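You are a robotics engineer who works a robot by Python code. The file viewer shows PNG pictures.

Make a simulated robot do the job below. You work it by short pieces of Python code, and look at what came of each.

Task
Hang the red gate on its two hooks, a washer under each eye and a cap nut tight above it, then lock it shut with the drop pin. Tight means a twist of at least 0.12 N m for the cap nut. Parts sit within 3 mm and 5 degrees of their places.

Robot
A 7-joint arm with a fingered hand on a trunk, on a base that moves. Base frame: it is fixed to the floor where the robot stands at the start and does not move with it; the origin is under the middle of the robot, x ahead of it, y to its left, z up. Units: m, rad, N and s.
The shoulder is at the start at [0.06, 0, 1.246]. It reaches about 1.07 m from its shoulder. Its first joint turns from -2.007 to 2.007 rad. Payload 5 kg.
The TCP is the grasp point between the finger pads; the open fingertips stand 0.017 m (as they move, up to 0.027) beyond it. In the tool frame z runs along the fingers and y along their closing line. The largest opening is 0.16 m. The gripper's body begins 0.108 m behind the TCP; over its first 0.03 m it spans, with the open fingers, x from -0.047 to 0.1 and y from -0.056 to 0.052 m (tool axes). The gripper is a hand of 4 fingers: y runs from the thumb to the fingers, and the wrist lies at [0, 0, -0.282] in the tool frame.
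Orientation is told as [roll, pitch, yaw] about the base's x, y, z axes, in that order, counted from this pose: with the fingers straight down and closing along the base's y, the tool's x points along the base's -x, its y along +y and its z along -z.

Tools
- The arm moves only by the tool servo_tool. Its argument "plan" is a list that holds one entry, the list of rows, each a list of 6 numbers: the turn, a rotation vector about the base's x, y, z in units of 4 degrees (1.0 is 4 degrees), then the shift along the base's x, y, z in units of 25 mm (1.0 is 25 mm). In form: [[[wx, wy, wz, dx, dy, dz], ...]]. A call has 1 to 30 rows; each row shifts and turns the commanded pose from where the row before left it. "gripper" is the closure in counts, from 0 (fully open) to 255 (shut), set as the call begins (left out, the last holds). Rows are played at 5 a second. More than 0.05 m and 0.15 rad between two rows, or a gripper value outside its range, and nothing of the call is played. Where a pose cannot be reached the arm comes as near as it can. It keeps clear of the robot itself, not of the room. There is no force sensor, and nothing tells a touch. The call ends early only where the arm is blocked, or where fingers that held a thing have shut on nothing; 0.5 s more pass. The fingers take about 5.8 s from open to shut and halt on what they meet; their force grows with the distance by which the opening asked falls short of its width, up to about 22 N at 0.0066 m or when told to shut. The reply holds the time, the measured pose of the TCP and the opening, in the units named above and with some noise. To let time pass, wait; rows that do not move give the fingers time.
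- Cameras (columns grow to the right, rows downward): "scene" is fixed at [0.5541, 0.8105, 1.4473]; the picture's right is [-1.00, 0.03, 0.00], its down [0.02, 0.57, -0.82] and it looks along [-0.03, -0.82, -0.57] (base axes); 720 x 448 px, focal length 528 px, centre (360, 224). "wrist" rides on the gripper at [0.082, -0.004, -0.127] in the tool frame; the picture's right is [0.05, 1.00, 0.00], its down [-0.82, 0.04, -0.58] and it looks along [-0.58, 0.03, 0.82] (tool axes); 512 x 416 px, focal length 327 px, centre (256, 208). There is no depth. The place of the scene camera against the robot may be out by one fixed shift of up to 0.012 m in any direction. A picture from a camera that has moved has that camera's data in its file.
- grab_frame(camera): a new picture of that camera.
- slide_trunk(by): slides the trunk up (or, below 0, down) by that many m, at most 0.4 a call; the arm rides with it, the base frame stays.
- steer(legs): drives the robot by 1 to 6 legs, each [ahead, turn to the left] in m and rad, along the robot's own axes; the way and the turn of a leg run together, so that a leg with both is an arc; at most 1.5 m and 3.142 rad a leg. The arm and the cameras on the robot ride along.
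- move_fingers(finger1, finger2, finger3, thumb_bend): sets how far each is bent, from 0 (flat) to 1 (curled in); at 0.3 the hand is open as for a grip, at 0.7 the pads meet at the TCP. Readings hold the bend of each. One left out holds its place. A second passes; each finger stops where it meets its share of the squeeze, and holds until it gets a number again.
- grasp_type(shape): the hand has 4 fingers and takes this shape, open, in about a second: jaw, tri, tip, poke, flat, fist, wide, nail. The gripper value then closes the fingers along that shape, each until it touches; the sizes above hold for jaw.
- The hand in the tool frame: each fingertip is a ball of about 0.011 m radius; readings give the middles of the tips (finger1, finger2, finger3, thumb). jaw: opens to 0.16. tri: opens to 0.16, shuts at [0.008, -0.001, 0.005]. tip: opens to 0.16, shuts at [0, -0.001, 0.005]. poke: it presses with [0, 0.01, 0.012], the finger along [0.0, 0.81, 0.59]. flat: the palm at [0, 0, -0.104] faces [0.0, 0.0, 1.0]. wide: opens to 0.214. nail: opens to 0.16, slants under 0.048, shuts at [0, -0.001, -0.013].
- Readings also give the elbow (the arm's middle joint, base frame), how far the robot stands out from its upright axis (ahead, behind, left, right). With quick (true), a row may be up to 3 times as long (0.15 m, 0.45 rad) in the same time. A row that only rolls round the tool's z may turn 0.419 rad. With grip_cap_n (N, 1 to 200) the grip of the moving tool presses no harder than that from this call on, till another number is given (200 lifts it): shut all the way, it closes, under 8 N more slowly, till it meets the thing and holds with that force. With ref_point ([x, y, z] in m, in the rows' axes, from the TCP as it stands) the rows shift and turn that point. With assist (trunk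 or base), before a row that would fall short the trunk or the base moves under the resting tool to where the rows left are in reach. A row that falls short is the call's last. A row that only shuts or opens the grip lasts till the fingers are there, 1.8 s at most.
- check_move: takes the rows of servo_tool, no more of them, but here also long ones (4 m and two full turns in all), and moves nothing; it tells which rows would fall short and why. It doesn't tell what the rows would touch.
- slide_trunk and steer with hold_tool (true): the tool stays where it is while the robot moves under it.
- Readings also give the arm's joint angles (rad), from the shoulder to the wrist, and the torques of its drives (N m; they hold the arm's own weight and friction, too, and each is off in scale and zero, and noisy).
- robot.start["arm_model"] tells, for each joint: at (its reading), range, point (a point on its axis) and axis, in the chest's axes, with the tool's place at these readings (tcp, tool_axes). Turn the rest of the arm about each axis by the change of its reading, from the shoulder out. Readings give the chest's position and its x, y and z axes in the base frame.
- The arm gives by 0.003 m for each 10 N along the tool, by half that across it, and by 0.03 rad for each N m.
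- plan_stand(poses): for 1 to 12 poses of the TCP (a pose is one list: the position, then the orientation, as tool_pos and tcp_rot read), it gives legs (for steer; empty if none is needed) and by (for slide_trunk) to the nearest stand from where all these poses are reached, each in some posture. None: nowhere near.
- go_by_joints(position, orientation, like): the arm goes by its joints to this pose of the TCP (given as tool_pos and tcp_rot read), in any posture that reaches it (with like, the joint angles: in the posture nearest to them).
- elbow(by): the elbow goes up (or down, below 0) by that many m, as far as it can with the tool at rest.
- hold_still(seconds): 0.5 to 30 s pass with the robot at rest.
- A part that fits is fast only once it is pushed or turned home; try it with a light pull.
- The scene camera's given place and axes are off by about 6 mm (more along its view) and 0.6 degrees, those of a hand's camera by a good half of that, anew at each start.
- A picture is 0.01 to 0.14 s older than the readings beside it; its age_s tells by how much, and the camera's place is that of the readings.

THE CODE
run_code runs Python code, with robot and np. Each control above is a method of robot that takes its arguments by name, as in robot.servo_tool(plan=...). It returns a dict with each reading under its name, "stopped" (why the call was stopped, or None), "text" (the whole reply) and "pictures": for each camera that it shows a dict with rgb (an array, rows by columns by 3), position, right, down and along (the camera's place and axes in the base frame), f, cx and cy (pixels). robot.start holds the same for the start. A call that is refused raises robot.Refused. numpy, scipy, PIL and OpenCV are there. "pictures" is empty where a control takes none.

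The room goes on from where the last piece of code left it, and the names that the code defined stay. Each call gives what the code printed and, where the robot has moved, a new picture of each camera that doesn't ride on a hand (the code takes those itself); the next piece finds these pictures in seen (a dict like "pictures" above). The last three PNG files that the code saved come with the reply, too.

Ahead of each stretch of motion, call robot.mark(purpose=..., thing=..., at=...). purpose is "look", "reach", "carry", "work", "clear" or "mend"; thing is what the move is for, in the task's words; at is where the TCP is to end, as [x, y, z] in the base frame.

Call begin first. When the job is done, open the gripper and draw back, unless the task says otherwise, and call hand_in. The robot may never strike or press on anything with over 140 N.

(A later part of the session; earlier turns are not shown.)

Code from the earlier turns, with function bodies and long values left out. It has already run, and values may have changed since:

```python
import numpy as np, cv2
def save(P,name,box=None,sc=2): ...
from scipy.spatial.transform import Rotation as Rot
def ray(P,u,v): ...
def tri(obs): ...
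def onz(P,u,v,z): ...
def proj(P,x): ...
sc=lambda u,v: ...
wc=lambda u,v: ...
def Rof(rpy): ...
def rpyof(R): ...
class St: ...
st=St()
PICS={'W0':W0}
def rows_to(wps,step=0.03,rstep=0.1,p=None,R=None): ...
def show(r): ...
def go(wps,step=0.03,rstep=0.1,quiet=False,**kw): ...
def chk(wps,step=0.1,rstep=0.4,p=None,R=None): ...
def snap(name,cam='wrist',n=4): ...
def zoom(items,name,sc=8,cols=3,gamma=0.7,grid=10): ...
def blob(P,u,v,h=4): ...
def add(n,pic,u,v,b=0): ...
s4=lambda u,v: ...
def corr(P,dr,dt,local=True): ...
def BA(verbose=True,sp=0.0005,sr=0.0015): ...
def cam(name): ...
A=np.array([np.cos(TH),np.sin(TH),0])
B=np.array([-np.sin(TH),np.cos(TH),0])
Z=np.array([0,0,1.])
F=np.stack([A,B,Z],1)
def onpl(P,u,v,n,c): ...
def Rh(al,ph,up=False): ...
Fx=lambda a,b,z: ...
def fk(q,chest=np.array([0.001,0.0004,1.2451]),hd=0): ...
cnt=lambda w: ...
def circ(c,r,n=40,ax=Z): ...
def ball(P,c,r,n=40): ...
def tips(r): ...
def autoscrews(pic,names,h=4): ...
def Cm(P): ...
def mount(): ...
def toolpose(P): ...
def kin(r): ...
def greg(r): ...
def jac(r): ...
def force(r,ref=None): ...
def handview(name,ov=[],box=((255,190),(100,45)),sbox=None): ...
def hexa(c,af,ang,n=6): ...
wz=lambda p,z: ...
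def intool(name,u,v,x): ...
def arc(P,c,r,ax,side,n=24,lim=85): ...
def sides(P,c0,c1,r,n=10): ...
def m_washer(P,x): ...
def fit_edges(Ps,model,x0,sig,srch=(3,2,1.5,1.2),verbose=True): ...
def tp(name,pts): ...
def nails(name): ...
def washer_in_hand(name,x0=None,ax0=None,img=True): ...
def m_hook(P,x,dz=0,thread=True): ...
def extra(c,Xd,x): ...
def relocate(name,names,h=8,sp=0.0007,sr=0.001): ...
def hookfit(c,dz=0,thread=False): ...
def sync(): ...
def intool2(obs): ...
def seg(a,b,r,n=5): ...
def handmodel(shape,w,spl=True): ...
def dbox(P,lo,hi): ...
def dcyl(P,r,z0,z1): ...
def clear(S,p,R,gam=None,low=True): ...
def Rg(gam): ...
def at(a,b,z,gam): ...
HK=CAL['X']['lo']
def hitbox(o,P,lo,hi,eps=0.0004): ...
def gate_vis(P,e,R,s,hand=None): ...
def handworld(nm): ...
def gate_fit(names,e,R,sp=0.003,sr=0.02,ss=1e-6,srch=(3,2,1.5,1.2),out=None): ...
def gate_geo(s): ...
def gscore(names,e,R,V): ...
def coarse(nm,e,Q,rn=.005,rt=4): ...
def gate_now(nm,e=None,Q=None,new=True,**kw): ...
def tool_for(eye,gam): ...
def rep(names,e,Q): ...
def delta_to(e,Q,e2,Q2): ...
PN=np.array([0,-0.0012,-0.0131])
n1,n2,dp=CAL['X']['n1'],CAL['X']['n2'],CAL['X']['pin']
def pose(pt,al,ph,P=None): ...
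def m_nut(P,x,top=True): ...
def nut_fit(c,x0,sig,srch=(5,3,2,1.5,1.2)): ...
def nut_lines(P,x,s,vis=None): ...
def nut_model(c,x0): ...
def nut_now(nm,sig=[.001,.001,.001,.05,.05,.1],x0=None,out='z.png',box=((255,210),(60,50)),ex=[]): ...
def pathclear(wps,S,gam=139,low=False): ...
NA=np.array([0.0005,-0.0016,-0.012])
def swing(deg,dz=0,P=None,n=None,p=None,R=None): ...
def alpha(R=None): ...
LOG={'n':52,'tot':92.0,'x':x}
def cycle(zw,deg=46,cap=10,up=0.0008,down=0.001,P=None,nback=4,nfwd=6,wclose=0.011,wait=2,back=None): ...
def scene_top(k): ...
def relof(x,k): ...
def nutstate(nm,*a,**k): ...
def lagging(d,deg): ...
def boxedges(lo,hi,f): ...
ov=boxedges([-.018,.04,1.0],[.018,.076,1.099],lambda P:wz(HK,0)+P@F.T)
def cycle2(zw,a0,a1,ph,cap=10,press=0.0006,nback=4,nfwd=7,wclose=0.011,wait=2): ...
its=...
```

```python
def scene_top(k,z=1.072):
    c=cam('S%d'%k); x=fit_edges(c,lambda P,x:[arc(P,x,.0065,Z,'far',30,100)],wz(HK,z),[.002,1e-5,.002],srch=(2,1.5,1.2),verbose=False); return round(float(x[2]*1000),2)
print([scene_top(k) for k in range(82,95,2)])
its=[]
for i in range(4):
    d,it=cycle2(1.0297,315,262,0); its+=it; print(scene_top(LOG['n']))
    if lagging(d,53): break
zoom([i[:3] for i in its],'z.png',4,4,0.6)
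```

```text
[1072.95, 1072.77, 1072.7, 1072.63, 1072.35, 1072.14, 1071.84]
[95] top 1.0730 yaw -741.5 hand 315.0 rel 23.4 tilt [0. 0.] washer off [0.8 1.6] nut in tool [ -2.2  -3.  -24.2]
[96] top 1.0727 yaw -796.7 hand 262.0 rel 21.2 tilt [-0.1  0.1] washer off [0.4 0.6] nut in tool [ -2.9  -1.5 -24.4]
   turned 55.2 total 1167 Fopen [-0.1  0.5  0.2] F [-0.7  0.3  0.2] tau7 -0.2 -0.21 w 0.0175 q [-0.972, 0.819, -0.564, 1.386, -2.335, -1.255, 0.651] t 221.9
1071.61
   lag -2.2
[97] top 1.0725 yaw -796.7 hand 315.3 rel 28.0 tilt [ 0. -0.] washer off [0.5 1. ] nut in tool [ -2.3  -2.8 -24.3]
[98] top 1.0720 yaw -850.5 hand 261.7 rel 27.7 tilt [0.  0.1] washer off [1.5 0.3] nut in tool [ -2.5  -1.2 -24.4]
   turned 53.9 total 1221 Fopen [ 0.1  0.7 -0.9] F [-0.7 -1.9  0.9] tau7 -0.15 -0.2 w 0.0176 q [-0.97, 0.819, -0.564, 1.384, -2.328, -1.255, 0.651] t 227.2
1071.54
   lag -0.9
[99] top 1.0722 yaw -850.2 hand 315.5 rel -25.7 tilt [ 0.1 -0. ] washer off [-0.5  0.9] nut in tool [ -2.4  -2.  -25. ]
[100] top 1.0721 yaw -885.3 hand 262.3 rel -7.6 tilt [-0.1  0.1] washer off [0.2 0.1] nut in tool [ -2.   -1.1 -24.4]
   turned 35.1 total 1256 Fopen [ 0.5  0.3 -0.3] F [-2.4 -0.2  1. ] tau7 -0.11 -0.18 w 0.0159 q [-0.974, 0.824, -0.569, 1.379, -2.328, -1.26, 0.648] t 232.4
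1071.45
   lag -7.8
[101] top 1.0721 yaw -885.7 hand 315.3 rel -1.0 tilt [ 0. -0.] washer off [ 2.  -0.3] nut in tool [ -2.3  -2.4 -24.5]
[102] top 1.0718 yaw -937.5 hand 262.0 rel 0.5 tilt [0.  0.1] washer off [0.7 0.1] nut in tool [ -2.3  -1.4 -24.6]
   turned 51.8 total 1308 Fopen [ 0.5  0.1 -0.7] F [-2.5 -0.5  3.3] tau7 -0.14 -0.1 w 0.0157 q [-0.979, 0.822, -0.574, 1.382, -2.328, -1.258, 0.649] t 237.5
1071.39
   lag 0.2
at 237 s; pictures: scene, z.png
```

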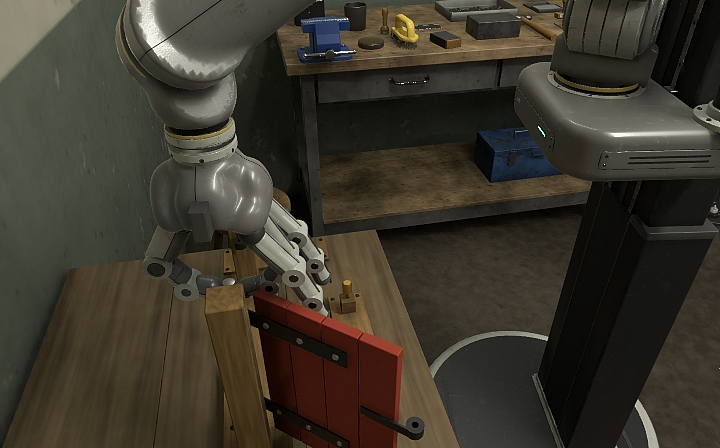

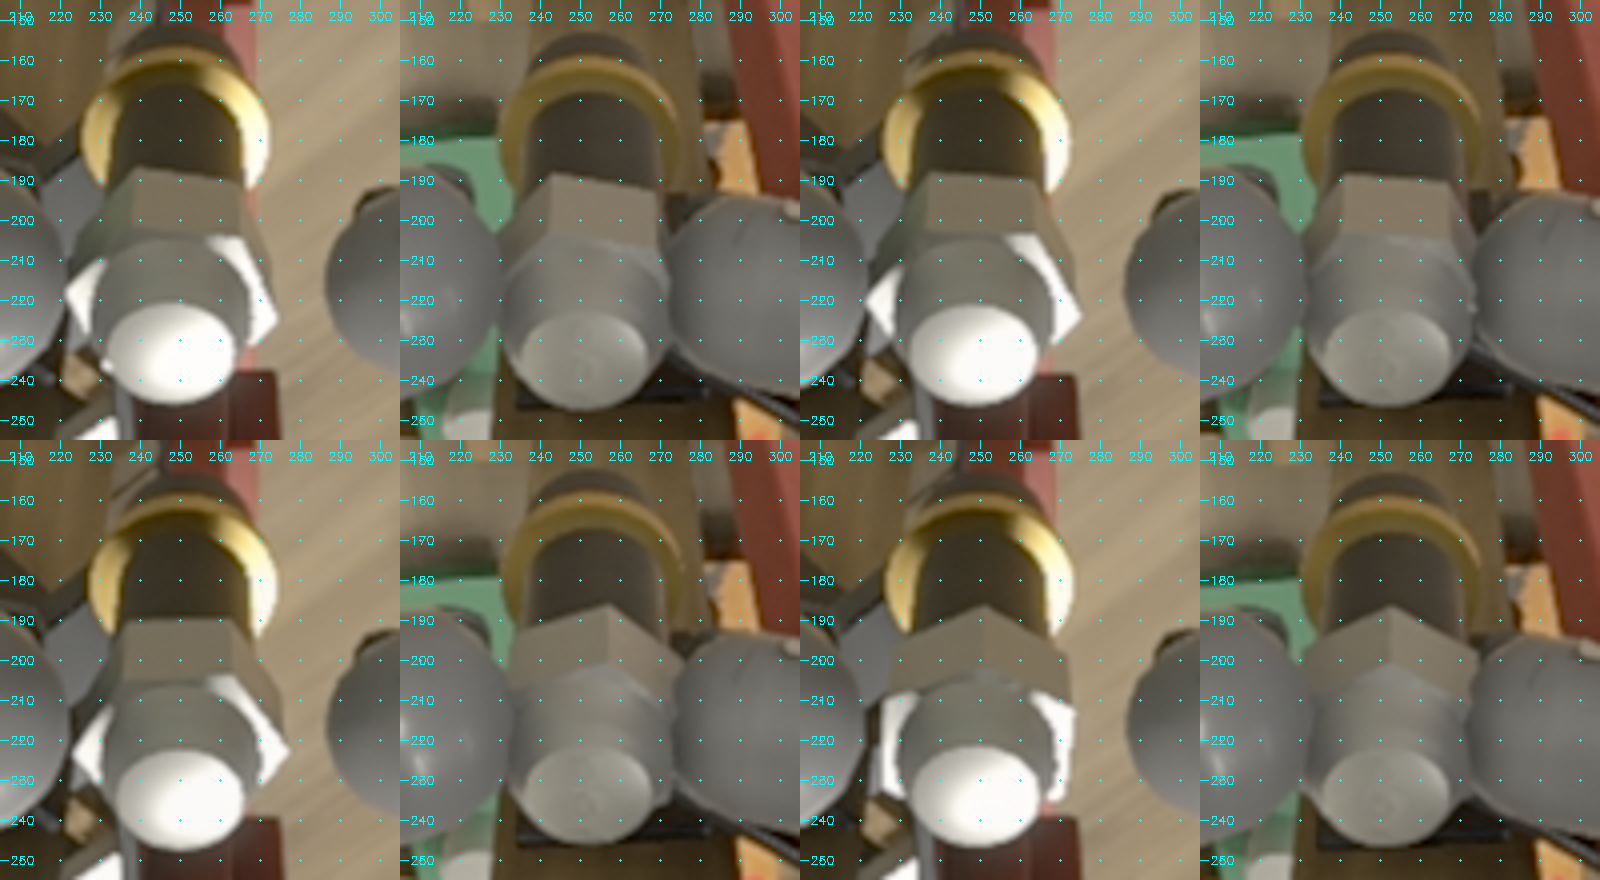

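```python
def recentre(ztool,gain=0.7,ks=None):
    es=[]
    for k in ks or (LOG['n']-1,LOG['n']):
        R=toolpose(PICS['W%d'%k])[1]; e=R@(LOG[str(k)][2]-LOG['P']); e[2]-=ztool; es.append(e)
    e=np.mean(es,0); LOG['C']=LOG['C']+gain*e; print('   recentre',(e*1000).round(1))
recentre(0.0125,1.0)
its=[]
for i in range(4):
    d,it=cycle2(1.0297,315,262,0); its+=it; print(scene_top(LOG['n'],1.0712)); recentre(0.0125,0.5)
    if lagging(d,53): break
zoom([i[:3] for i in its],'z.png',4,4,0.6)
```

```text
recentre [-1.2  2.3  0. ]
Traceback (most recent call last):
  File "code80", line 10, in <module>
    d,it=cycle2(1.0297,315,262,0); its+=it; print(scene_top(LOG['n'],1.0712)); recentre(0.0125,0.5)
         ~~~~~~^^^^^^^^^^^^^^^^^^
  File "code77", line 5, in cycle2
    r=go([(st.p,)]+w,rstep=0.25 if ph==0 else 0.149,gripper=cnt(0.028),grip_cap_n=200,quiet=True)
  File "code4", line 24, in go
    r=robot.servo_tool(plan=[rows],**kw); st.p,st.R=p,R; st.last=r
Refused: row 2 steps farther than a row can; nothing moved
at 237 s; pictures: scene
```

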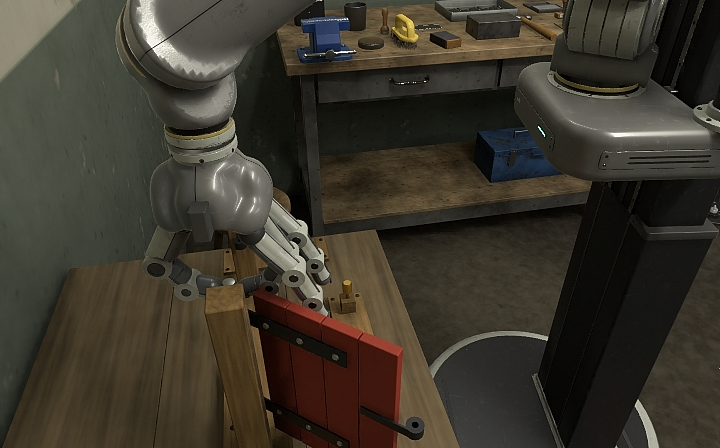

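```python
def cycle2(zw,a0,a1,ph,cap=10,press=0.0006,nback=4,nfwd=7,wclose=0.011,wait=2):
    x=LOG['x'];items=[];C=LOG['C'];P=LOG['P'];al=alpha();C0=st.p+st.R@P
    w=[pose(C0+(C+press*Z-C0)*t,al+(a0-al)*t,ph,P) for t in np.linspace(0,1,nback+1)[1:]]
    try: r=go([(st.p,)]+w,rstep=0.25 if ph==0 else 0.149,gripper=cnt(0.028),grip_cap_n=200,quiet=True)
    except robot.Refused: r=go([(st.p,)]+w,rstep=0.149,gripper=cnt(0.028),grip_cap_n=200,quiet=True)
    assert not r['stopped']
    LOG['n']+=1; xa,it,nt=nutstate(str(LOG['n']),zw,x[2],np.degrees(x[5]),None); items.append(it); rf=st.last
    dz=-(a0-a1+5)/360*0.00125
    w=[pose(C+(press*max(0,1-3*t)+dz*t)*Z,a0+(a1-a0)*t,ph,P) for t in np.linspace(0,1,nfwd+1)[1:]]
    r=go([(st.p,)]*wait+w,rstep=0.149,gripper=cnt(wclose),grip_cap_n=cap,quiet=True)
    assert not r['stopped']
    LOG['n']+=1; xb,it,_=nutstate(str(LOG['n']),zw,xa[2],np.degrees(xa[5])-(a0-a1)+18,None); items.append(it); snap('S%d'%LOG['n'],'scene',6)
    d=np.degrees(xa[5]-xb[5]); LOG['tot']+=d; LOG['x']=xb; LOG['C']=C+dz*Z
    print(f'   turned {d:.1f} total {LOG["tot"]:.0f} Fopen',force(rf),'F',force(r),'tau',rf['joint torques'][4:],r['joint torques'][4:],'w',r['grip_width'],'q',r['joint angles'],'t',r['t'])
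    return d,items
its=[]
for i in range(4):
    d,it=cycle2(1.0297,315,262,0); its+=it; print(scene_top(LOG['n'],1.0712)); recentre(0.0125,0.5)
    if lagging(d,53): break
zoom([i[:3] for i in its],'z.png',4,4,0.6)
```

```text
[103] top 1.0720 yaw -936.8 hand 315.4 rel 7.8 tilt [-0. -0.] washer off [0.5 0.8] nut in tool [ -0.5  -1.6 -24. ]
[104] top 1.0715 yaw -991.3 hand 261.8 rel 6.9 tilt [-0.   0.1] washer off [-0.1  0.4] nut in tool [ -0.3  -1.7 -24.4]
   turned 54.5 total 1362 Fopen [0.  0.5 0.9] F [ 0.5 -1.   1. ] tau [-0.2, -0.1, -0.08] [0.15, 0.12, -0.17] w 0.0149 q [-0.976, 0.82, -0.567, 1.381, -2.327, -1.258, 0.654] t 242.7
1071.08
   recentre [-0.5  0.4 -0.3]
   lag -1.5
[105] top 1.0718 yaw -991.9 hand 315.1 rel 13.0 tilt [ 0.1 -0. ] washer off [ 1.5 -0.1] nut in tool [ -0.4  -1.3 -24.1]
[106] top 1.0719 yaw -1046.3 hand 262.2 rel 11.5 tilt [-0.1  0.1] washer off [0.7 1.8] nut in tool [ -1.3  -1.4 -22.7]
   turned 54.4 total 1417 Fopen [0.3 0.2 0.6] F [ 1.  -0.8  1.1] tau [-0.07, -0.13, -0.07] [0.26, -0.04, -0.12] w 0.0152 q [-0.97, 0.82, -0.559, 1.379, -2.337, -1.26, 0.654] t 248.0
1070.97
   recentre [-0.6  0.7 -1.1]
   lag -1.4
[107] top 1.0713 yaw -1046.5 hand 315.1 rel 18.3 tilt [0.1 0. ] washer off [0.5 0.4] nut in tool [  0.9  -1.6 -25.2]
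[108] top 1.0715 yaw -1053.7 hand 262.2 rel 4.0 tilt [-0.1  0. ] washer off [-0.3  0.9] nut in tool [  1.6  -2.4 -24.7]
   turned 7.2 total 1424 Fopen [ 0.6  0.2 -0. ] F [0.8 3.2 1.1] tau [-0.04, -0.18, -0.05] [-0.74, -0.73, -0.15] w 0.0155 q [-0.977, 0.824, -0.564, 1.379, -2.334, -1.255, 0.654] t 253.5
1070.94
   recentre [ 0.5 -0.9  0.5]
   lag 45.8
at 254 s; pictures: scene, z.png
```

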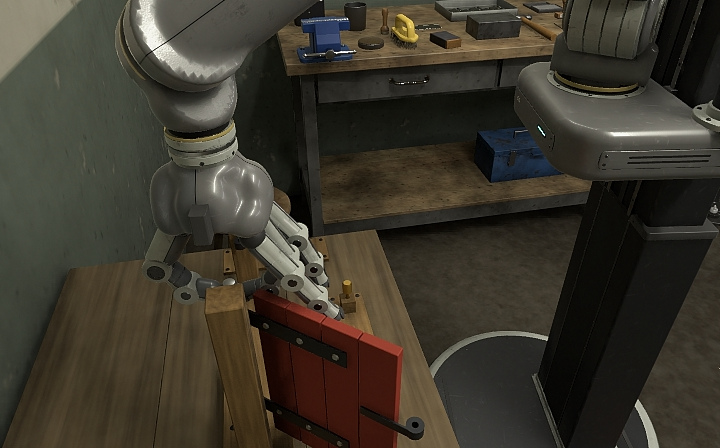

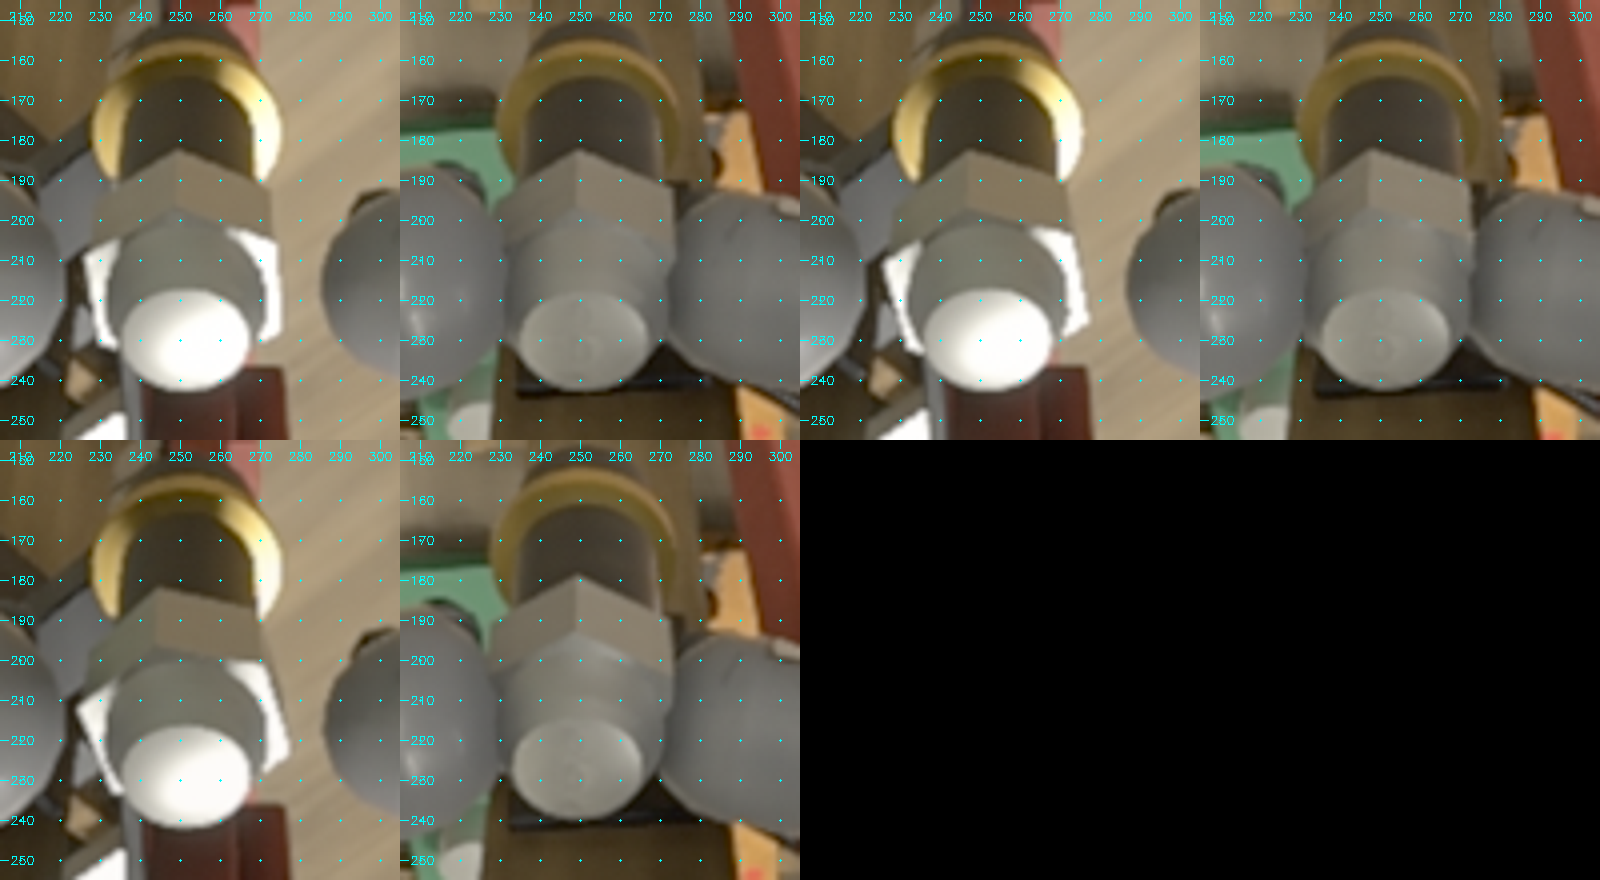

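```python
P=LOG['P'];C=LOG['C']-0.0007*Z;C0=st.p+st.R@P
w=[pose(C0+(C-C0)*t,262+54*t,0,P) for t in np.linspace(0,1,8)[1:]]
r=go([(st.p,)]+w,rstep=0.149,gripper=cnt(0.028),grip_cap_n=200)
xa,it0,_=nutstate('109',1.0297,1.0713,-1053.7,None); rf=st.last
r=go([(st.p,)]*2,gripper=255,grip_cap_n=200); print(r['fingertips'],force(r,rf))
xb,it1,_=nutstate('110',1.0297,1.0713,-1053.7,None)
its=[it0,it1]
for k,al in enumerate((310,304)):
    r=go([pose(C,al+3,0,P),pose(C,al,0,P)]); print(r['fingertips'],force(r,rf))
    xb,it,_=nutstate(str(111+k),1.0297,1.0713,-1056,None); its.append(it)
zoom([i[:3] for i in its],'z.png',5,4,0.6)
```

```text
t 256.4 stopped None pos [0.6873, 0.376, 1.0449] err mm [ 1.3653 -1.0192  0.6919] rot [-0.004, -0.001, 2.543] rerr deg [ 0.22 -0.08  0.09] w 0.029
  q [-0.866, 0.782, -0.387, 1.386, -2.491, -1.213, -0.22] tau [-0.59, -28.53, -3.98, -9.54, 0.0, -0.08, -0.16] chest [0.1006, -0.0, 1.246]
[109] top 1.0712 yaw -1054.1 hand 316.1 rel 9.9 tilt [0.  0.1] washer off [0.6 0.9] nut in tool [  1.1  -1.6 -27.2]
t 258.1 stopped None pos [0.6876, 0.3759, 1.0454] err mm [ 1.6653 -1.1192  1.1919] rot [-0.004, 0.001, 2.539] rerr deg [ 0.16 -0.18 -0.14] w 0.0162
  q [-0.866, 0.782, -0.387, 1.382, -2.489, -1.215, -0.216] tau [-0.88, -28.48, -3.36, -10.24, -0.05, -0.26, -0.14] chest [0.1007, -0.0002, 1.246]
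[[0.0294, 0.1064, -0.001], [-0.0009, 0.017, -0.0122], [-0.03, 0.1075, -0.001], [0.0004, -0.0213, -0.0151]] [ 0.6  0.  -0.5]
[110] top 1.0716 yaw -1054.2 hand 315.9 rel 9.8 tilt [-0.1  0. ] washer off [0.7 1.3] nut in tool [ -0.2  -1.3 -25.4]
t 259.0 stopped None pos [0.6871, 0.376, 1.0452] err mm [ 1.2959 -1.1586  0.9919] rot [-0.002, -0.002, 2.444] rerr deg [0.16 0.01 0.42] w 0.0157
  q [-0.88, 0.785, -0.407, 1.384, -2.473, -1.22, -0.127] tau [-1.73, -28.22, -2.96, -8.77, 0.27, -0.38, -0.12] chest [0.1008, -0.0003, 1.246]
[[0.0298, 0.1014, 0.0025], [-0.0009, 0.017, -0.0122], [-0.0305, 0.0948, 0.0044], [0.0004, -0.0213, -0.0151]] [ 2.2 -0.5  0.2]
[111] top 1.0712 yaw -1057.9 hand 310.4 rel 11.7 tilt [ 0.1 -0. ] washer off [1.7 0.7] nut in tool [  0.9  -1.6 -26.8]
t 259.8 stopped None pos [0.6871, 0.3761, 1.0453] err mm [ 1.4112 -1.2108  1.0919] rot [-0.005, 0.002, 2.342] rerr deg [ 0.12 -0.29  0.57] w 0.0148
  q [-0.895, 0.787, -0.429, 1.386, -2.457, -1.22, -0.035] tau [-1.82, -28.77, -2.76, -9.61, 0.38, -0.37, -0.05] chest [0.1011, -0.0002, 1.2459]
[[0.0307, 0.0969, 0.0039], [-0.0009, 0.017, -0.0122], [-0.0305, 0.0948, 0.0044], [-0.0001, -0.0211, -0.0139]] [ 2.3 -0.9 -0.9]
[112] top 1.0716 yaw -1063.0 hand 304.6 rel 12.4 tilt [-0.  -0.1] washer off [1.  0.8] nut in tool [  0.3  -1.6 -25.6]
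at 260 s; pictures: scene, z.png
```

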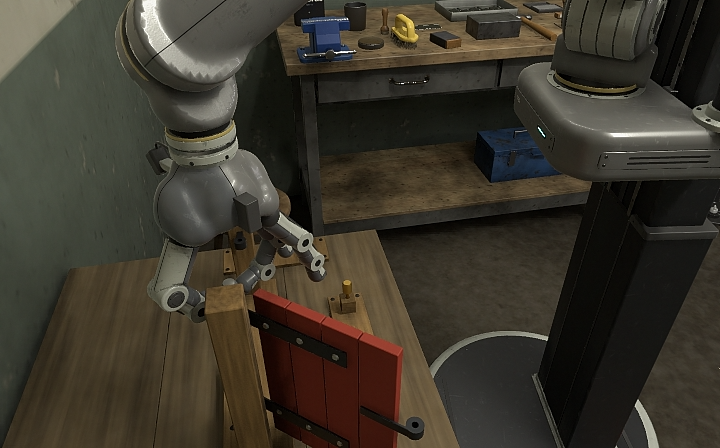

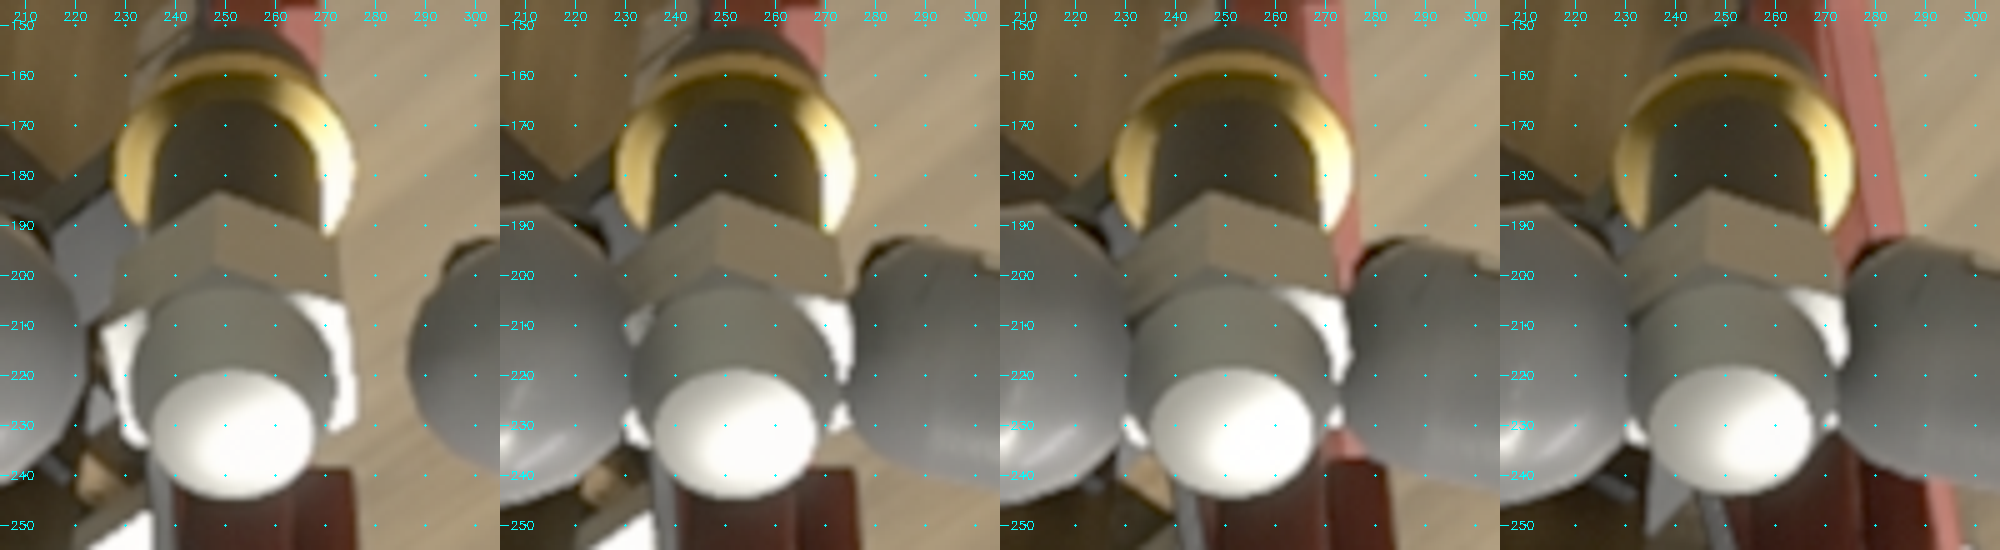

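```python
its=[];prev=np.degrees(xb[5])
for k,al in enumerate((297,290,283,276)):
    r=go([pose(C,al+3.5,0,P),pose(C,al,0,P)]); print(r['fingertips'],force(r,rf))
    xb,it,_=nutstate(str(113+k),1.0297,1.0713,prev-3,None); its.append(it); d=prev-np.degrees(xb[5]);prev-=d
    if d<3 or r['joint torques'][6]>0.12: break
zoom([i[:3] for i in its],'z.png',5,4,0.6)
```

```text
t 260.6 stopped None pos [0.6869, 0.3764, 1.0452] err mm [ 1.3248 -1.1025  0.9919] rot [-0.003, -0.003, 2.215] rerr deg [ 0.24 -0.03  0.3 ] w 0.0148
  q [-0.906, 0.794, -0.452, 1.384, -2.431, -1.227, 0.08] tau [-2.32, -28.35, -2.81, -9.3, 0.44, -0.37, 0.05] chest [0.1009, -0.0002, 1.246]
[[0.0296, 0.0946, 0.0049], [-0.0009, 0.017, -0.0122], [-0.0305, 0.0948, 0.0044], [-0.0001, -0.0211, -0.0139]] [ 2.6 -1.2 -0.2]
[113] top 1.0712 yaw -1069.3 hand 297.3 rel 13.5 tilt [ 0.1 -0.1] washer off [ 1.6 -0.8] nut in tool [  1.   -1.7 -26.8]
t 261.2 stopped None pos [0.6867, 0.3772, 1.046] err mm [ 1.2142 -0.5066  1.7919] rot [-0.005, 0.0, 2.102] rerr deg [ 0.14 -0.25  0.82] w 0.0148
  q [-0.923, 0.798, -0.476, 1.388, -2.414, -1.227, 0.187] tau [-1.65, -27.57, -2.98, -8.73, 0.57, -0.3, 0.1] chest [0.1009, -0.0002, 1.246]
[[0.0296, 0.0946, 0.0049], [-0.0009, 0.017, -0.0122], [-0.0305, 0.0948, 0.0044], [-0.0001, -0.0211, -0.0139]] [ 2.2 -1.3  1.2]
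[114] top 1.0714 yaw -1073.7 hand 290.7 rel 15.6 tilt [-0.1 -0. ] washer off [ 1.  -0.9] nut in tool [  0.7  -1.6 -26. ]
t 262.0 stopped None pos [0.6858, 0.3798, 1.0453] err mm [0.378  1.8799 1.0919] rot [-0.003, -0.001, 1.972] rerr deg [ 0.12 -0.14  0.38] w 0.0147
  q [-0.935, 0.806, -0.497, 1.381, -2.389, -1.241, 0.307] tau [0.3, -27.25, -6.13, -8.85, -0.52, -0.5, 0.03] chest [0.1005, 0.0001, 1.246]
[[0.0296, 0.0946, 0.0049], [-0.0009, 0.017, -0.0122], [-0.0305, 0.0948, 0.0044], [0.0001, -0.022, -0.0141]] [0.1 2.2 0.7]
[115] top 1.0712 yaw -1074.0 hand 283.5 rel 22.5 tilt [-0.  -0.1] washer off [ 1.7 -0.2] nut in tool [  2.6  -1.8 -26.3]
at 262 s; pictures: scene, z.png
```

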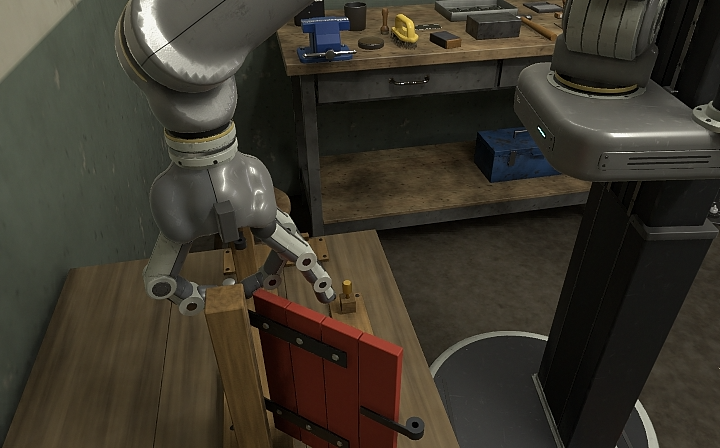

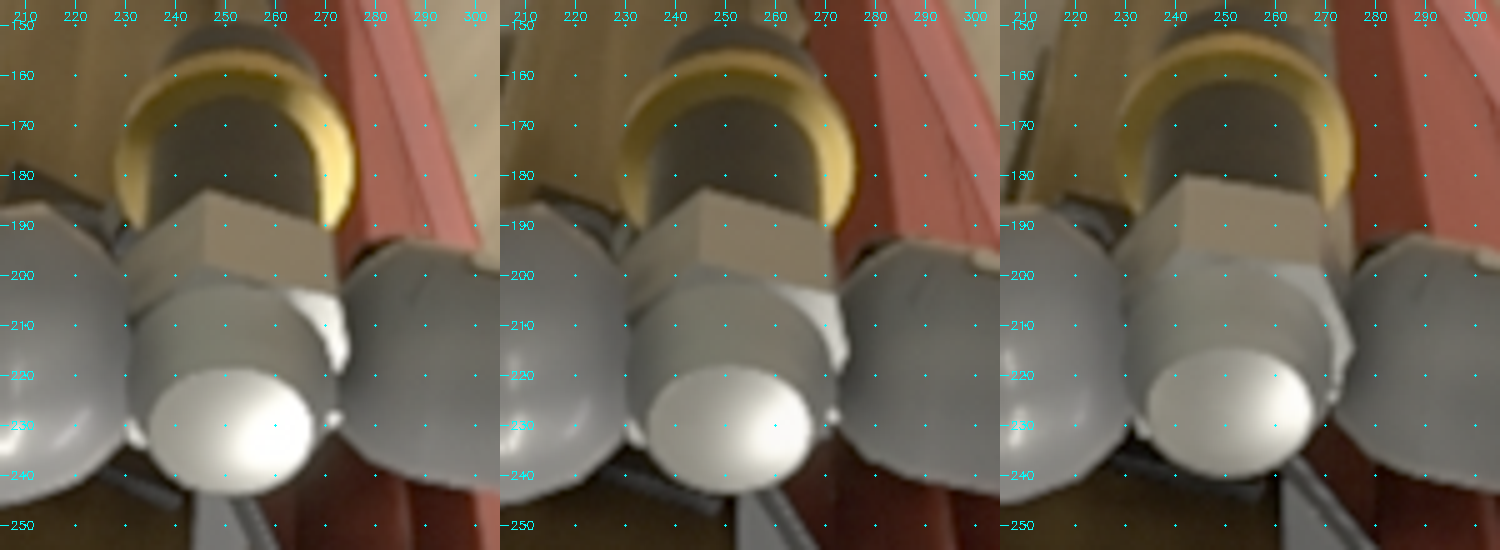

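```python
robot.mark(purpose='clear',thing='upper cap nut',at=list(st.p+0.035*Z-0.03*B))
r=go([(st.p,),(st.p+0.012*Z,),(st.p+0.032*Z-0.006*B,),(st.p+0.04*Z-0.03*B-0.01*A,)],gripper=cnt(0.031))
snap('W117')
tgt,Rp=pose(wz(n1,0.8215),249,40)
robot.mark(purpose='reach',thing='second cap nut',at=list(tgt))
w=[pose([0.63,0.28,1.05],268,14),pose([0.57,0.25,0.94],254,32),(tgt+0.05*Z+0.003*A,Rp,0.022),(tgt+0.02*Z,None,0.015)]
mn=pathclear(w,handmodel('nail',.031))
if min(mn.values())>8:
    r=go(w,step=0.027); print(force(r))
    snap('W118');c=cam('W118');p,R=toolpose(PICS['W118'])
    x,ov=nut_fit(c,np.r_[n1+[0,0,.0004],0,0,0],[.002,.002,.0007,.001,.001,.1]); print('nut-pinch',x[:3]-p-R@PN,np.degrees(x[5]))
    zoom([(c,(255,195),(90,55),ov),(cam('W117'),(255,215),(90,55))],'z.png',6,1,0.6)
```

```text
t 264.1 stopped None pos [0.6798, 0.3461, 1.0841] err mm [-0.7716 -0.5715 -0.1081] rot [-0.006, -0.003, 1.967] rerr deg [ 0.29 -0.25  0.09] w 0.0309
  q [-0.937, 0.703, -0.531, 1.459, -2.405, -1.269, 0.284] tau [-0.38, -26.56, -4.68, -9.84, -0.14, -0.11, -0.2] chest [0.1006, -0.0001, 1.2459]
clear {'post': 45, 'lpost': 97, 'sill': 55, 'gate': 46, 'pin': 21}
t 267.7 stopped None pos [0.5478, 0.258, 0.8316] err mm [-0.151  -1.2832  0.1352] rot [-0.009, -0.694, 1.378] rerr deg [-0.31 -0.34  0.01] w 0.0309
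  q [-0.311, 0.941, -0.079, 2.241, -0.859, -0.897, -1.354] tau [-0.85, -23.45, 0.45, -0.61, -0.1, -1.02, -0.08] chest [0.1006, -0.0003, 1.246]
[ 0.7  0.6 -0.4]
fit [0.5471 0.2519 0.828  0.0001 0.0001 0.0027] med res px 0.2 used 0.83
nut-pinch [ 0.0003  0.0018 -0.0141] 0.15369746781018834
at 268 s; pictures: scene, z.png
```

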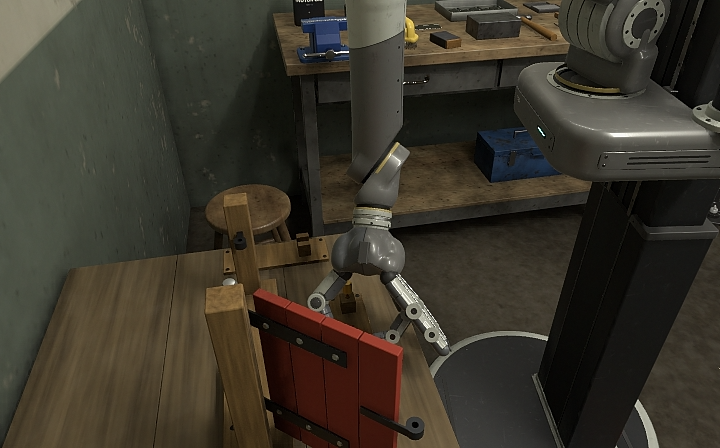

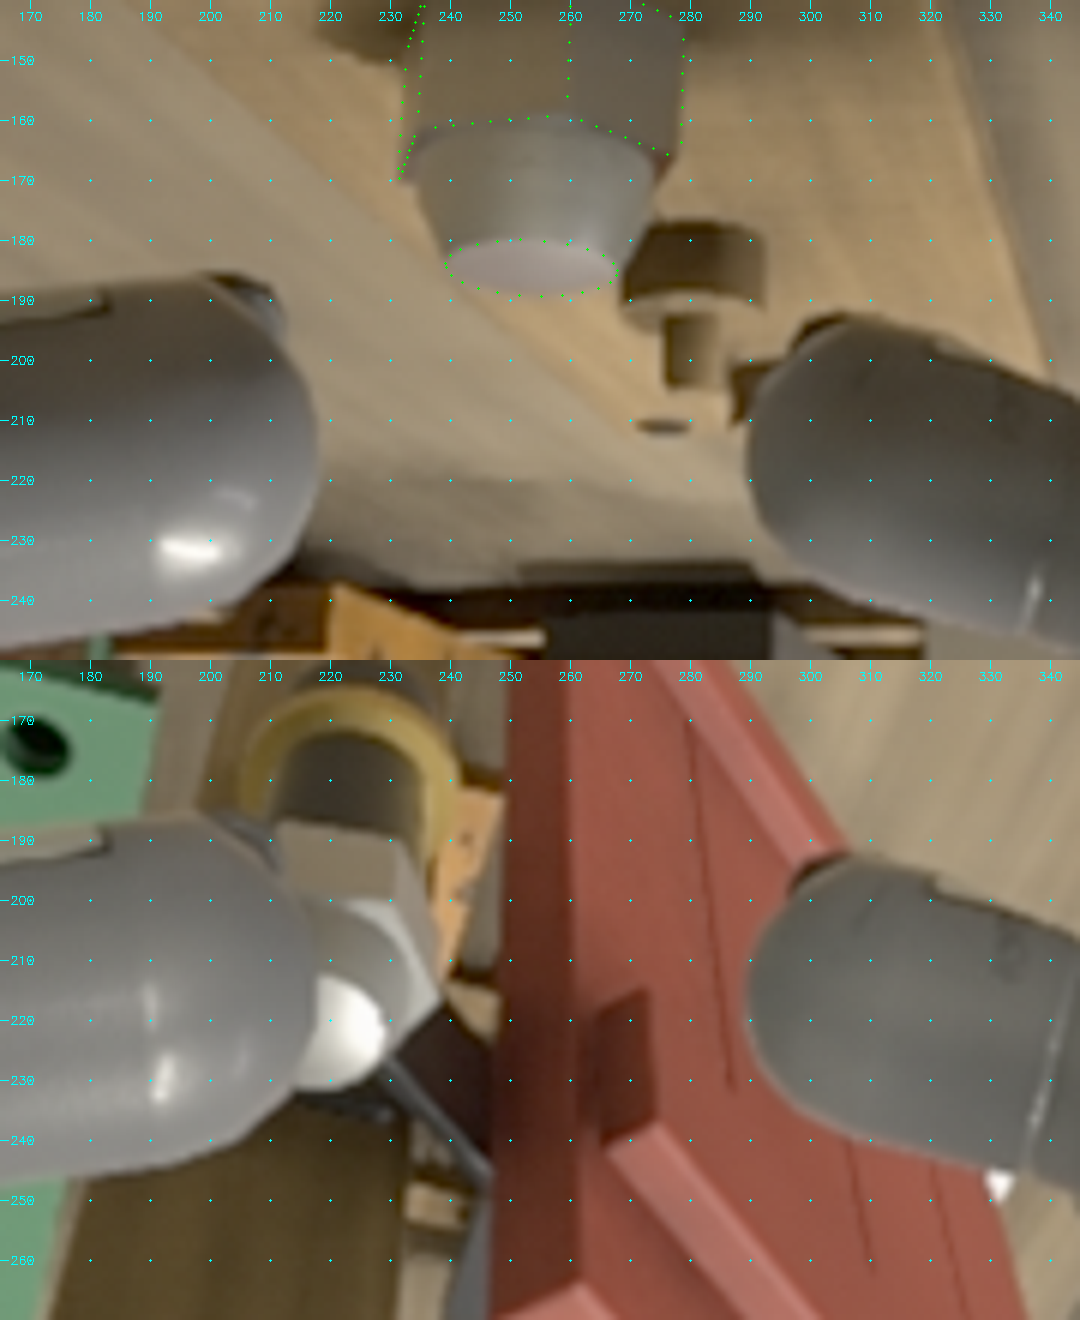

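```python
ref=st.last
q=st.p+[0.0,0.0012,-0.0214]
r=go([(q+0.005*Z,None,0.009),(q,None,0.0025)],gripper=cnt(0.027)); f=force(r,ref); print(f)
snap('W119');c=cam('W119');p,R=toolpose(PICS['W119'])
x,ov=nut_fit(c,x,[.002,.002,.001,.001,.001,.1]); print('nut-pinch',x[:3]-p-R@PN,np.degrees(x[5]))
zoom([(c,(255,210),(90,50),ov)],'z.png',7,1,0.6)
```

```text
t 269.0 stopped None pos [0.5478, 0.2587, 0.8115] err mm [-0.151  -1.7832  1.4352] rot [-0.011, -0.694, 1.378] rerr deg [-0.33 -0.43 -0.06] w 0.0271
  q [-0.311, 1.0, -0.075, 2.208, -0.826, -0.911, -1.384] tau [-0.93, -22.96, 0.43, 0.21, -0.02, -0.83, -0.04] chest [0.1005, -0.0004, 1.246]
[ 0.2 -0.1  1.7]
fit [ 0.5473  0.253   0.8281  0.0002  0.     -0.0002] med res px 0.23 used 0.84
nut-pinch [0.0002 0.0009 0.0063] -0.00914541930674852
at 269 s; pictures: scene, z.png
```

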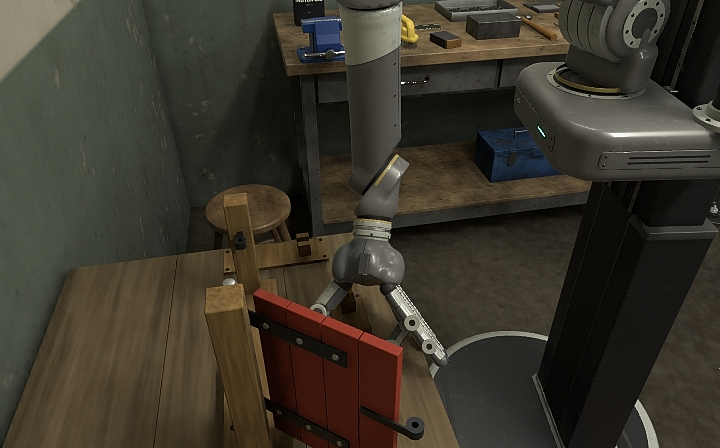

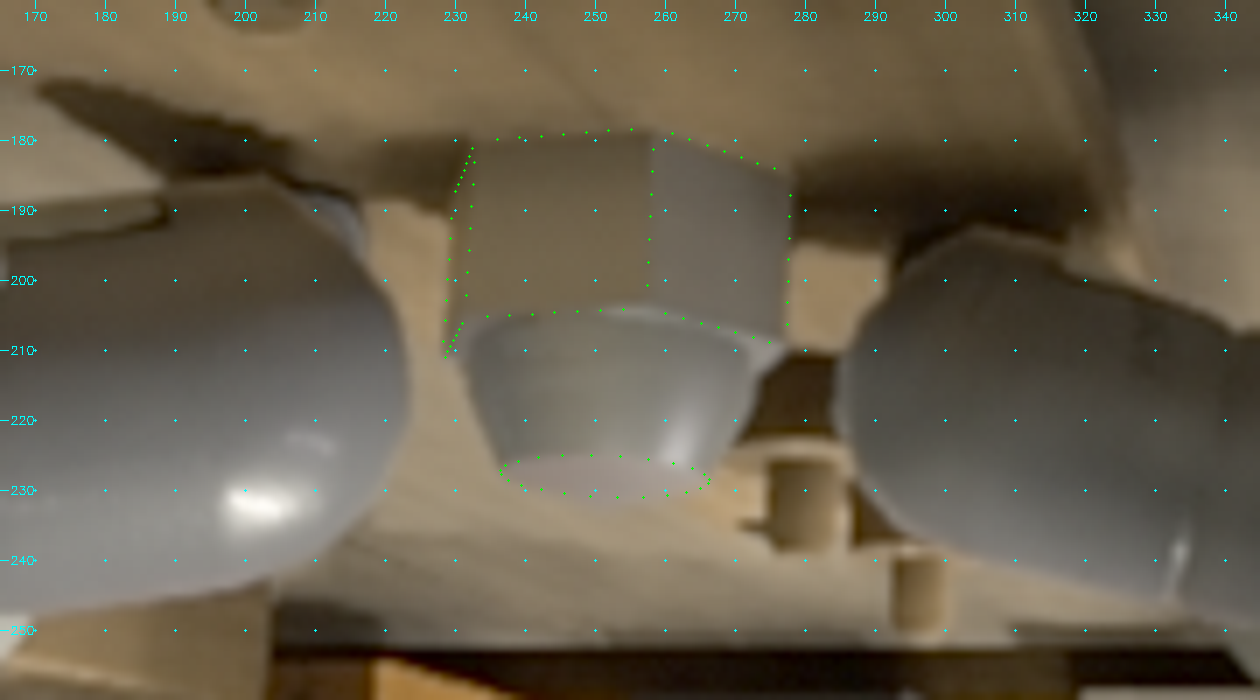

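```python
q=st.p+0.0004*Z
r=go([(q,)]*6,gripper=cnt(0.0125),grip_cap_n=3); print(force(r,ref),r['fingertips'])
c,x=nut_now('120',x0=x,out='z1.png')
robot.mark(purpose='carry',thing='second cap nut',at=list(pose(wz(HK,0.92),312,40)[0]))
r=go([(st.p+0.004*Z,)],step=0.0015); print(force(r,ref),r['fingertips'])
c,x=nut_now('121')
```

```text
t 270.7 stopped None pos [0.5476, 0.2586, 0.8113] err mm [-0.351  -1.8832  0.8352] rot [-0.009, -0.694, 1.378] rerr deg [-0.31 -0.34  0.01] w 0.0165
  q [-0.311, 1.0, -0.075, 2.208, -0.826, -0.911, -1.384] tau [-0.5, -22.5, 0.02, -0.58, 0.04, -1.04, -0.15] chest [0.1005, -0.0004, 1.246]
[-0.6 -0.7  2. ] [[0.0294, 0.1133, -0.0043], [0.0004, 0.0185, -0.0126], [-0.0302, 0.1134, -0.0058], [0.0001, -0.0218, -0.014]]
fit [ 0.5469  0.2528  0.8282  0.0162 -0.0074  0.0224] med res px 0.2 used 0.88
nut top [0.5469 0.2528 0.8282] in tool [-0.0047 -0.0011 -0.0176] tilt/yaw [ 0.9304 -0.4261  1.286 ]
t 271.6 stopped None pos [0.5475, 0.2596, 0.8147] err mm [-0.451  -0.8832  0.2352] rot [-0.009, -0.694, 1.378] rerr deg [-0.31 -0.34  0.01] w 0.0161
  q [-0.311, 0.99, -0.075, 2.215, -0.829, -0.908, -1.379] tau [-0.45, -23.28, 0.7, -0.95, -0.24, -1.05, -0.07] chest [0.1006, -0.0003, 1.246]
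[-0.3 -0.6  0.9] [[0.0305, 0.1117, -0.0047], [-0.0001, 0.0168, -0.0119], [-0.031, 0.1103, -0.0042], [0.0001, -0.0218, -0.014]]
fit [0.5469 0.2521 0.83   0.0209 0.0068 0.1752] med res px 0.46 used 0.62
nut top [0.5469 0.2521 0.83  ] in tool [-0.0036 -0.0006 -0.017 ] tilt/yaw [ 1.2002  0.3908 10.0355]
at 272 s; pictures: scene, z1.png, z.png
```

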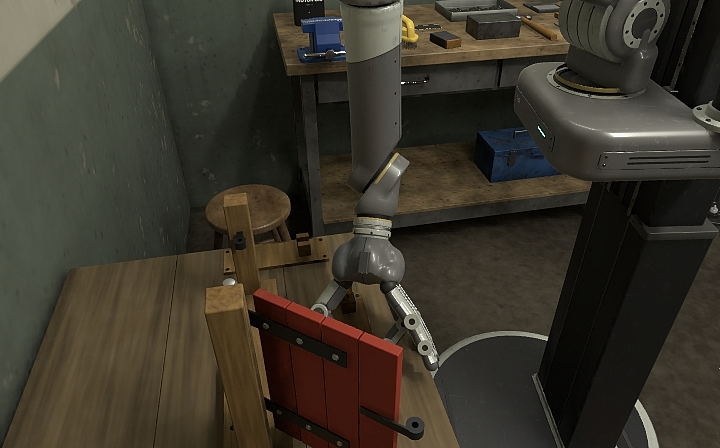

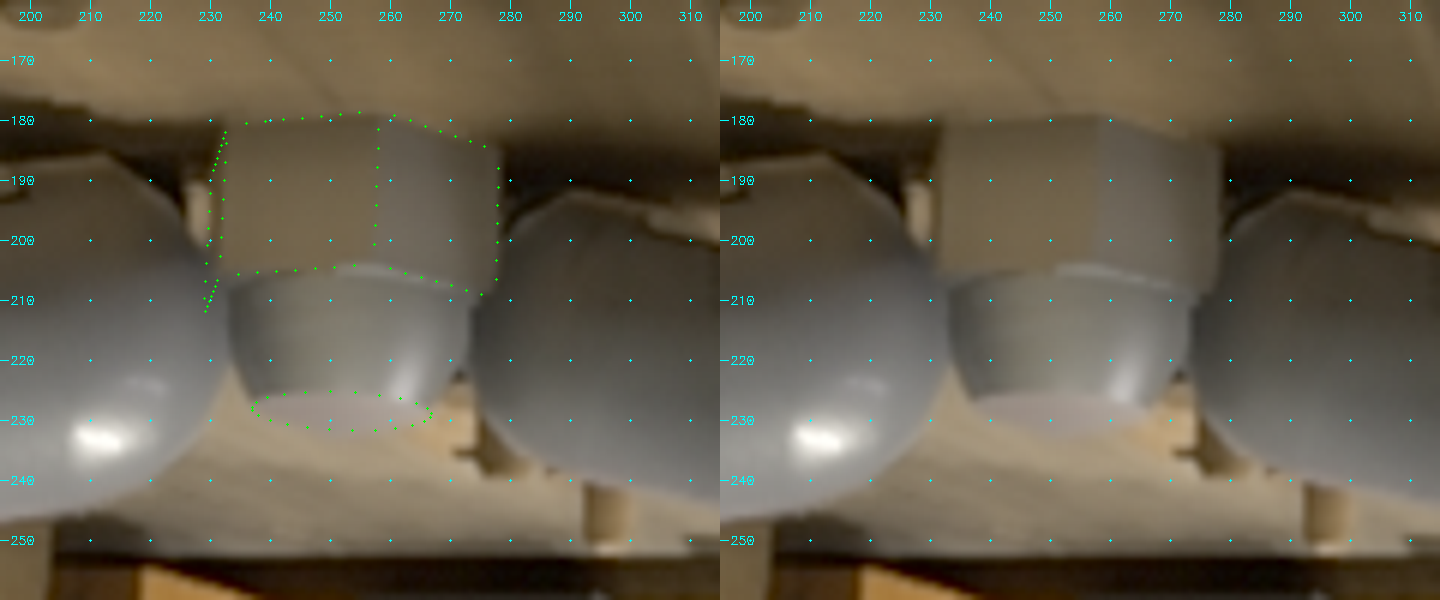

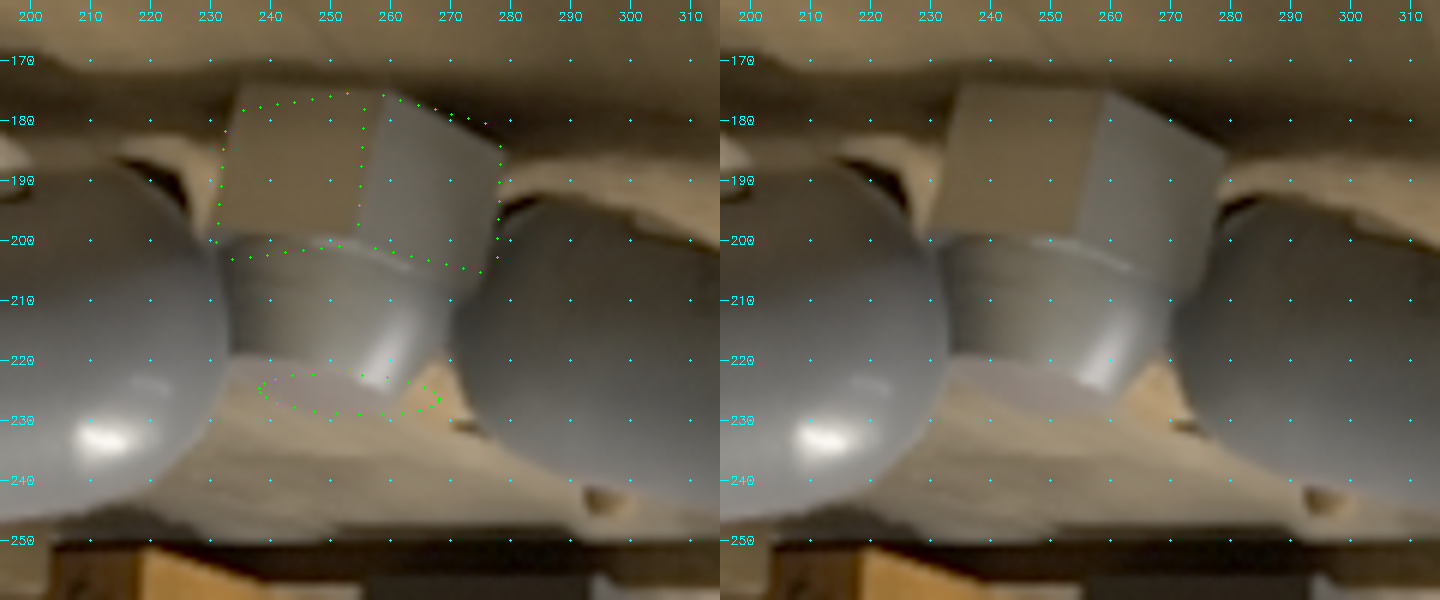

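```python
pin0=st.p+st.R@PN
Rv=Rh(245,0)@Rot.from_euler('x',np.radians(-1.5)).as_matrix(); print(Rv[:,1])
pv=np.array([pin0[0],pin0[1]-0.0003,0.8200])
robot.mark(purpose='mend',thing='second cap nut',at=list(pv-Rv@PN))
w=[(st.p-0.001*Z,)]+[pose(wz(pv,0.8235),249-4*t,40*(1-t)) for t in(.2,.4,.6,.8)]+[(wz(pv,.822)-Rv@PN,Rv),(pv-Rv@PN,)]
r=go(w,rstep=0.149,gripper=cnt(0.028),grip_cap_n=200); print(force(r))
snap('W122');c=cam('W122');p,R=toolpose(PICS['W122'])
x,ov=nut_fit(c,np.r_[n1+[0,0.0005,.0004],0,0,0.05],[.002,.002,.0005,.001,.001,.1],srch=(6,4,3,2,1.5)); print('nut-pinch',x[:3]-p-R@PN,np.degrees(x[5]))
zoom([(c,(255,210),(90,50),ov)],'z.png',7,1,0.6)
```

```text
[-0.9638  0.2653  0.0262]
t 273.8 stopped None pos [0.5467, 0.2505, 0.8075] err mm [ 0.7224 -1.6008  0.5641] rot [0.022, -0.002, 1.301] rerr deg [ 0.05 -0.26 -0.07] w 0.028
  q [-0.915, 0.946, -0.396, 1.991, -2.068, -0.485, 0.157] tau [-1.22, -24.42, -3.7, -3.51, -0.06, -0.13, -0.16] chest [0.1009, -0.0005, 1.2463]
[ 0.4 -0.6  0.7]
fit [ 0.5469  0.2501  0.8276  0.0001 -0.0001  0.0717] med res px 0.1 used 0.98
nut-pinch [-0.0007  0.0004  0.0078] 4.107251674269575
at 274 s; pictures: scene, z.png
```

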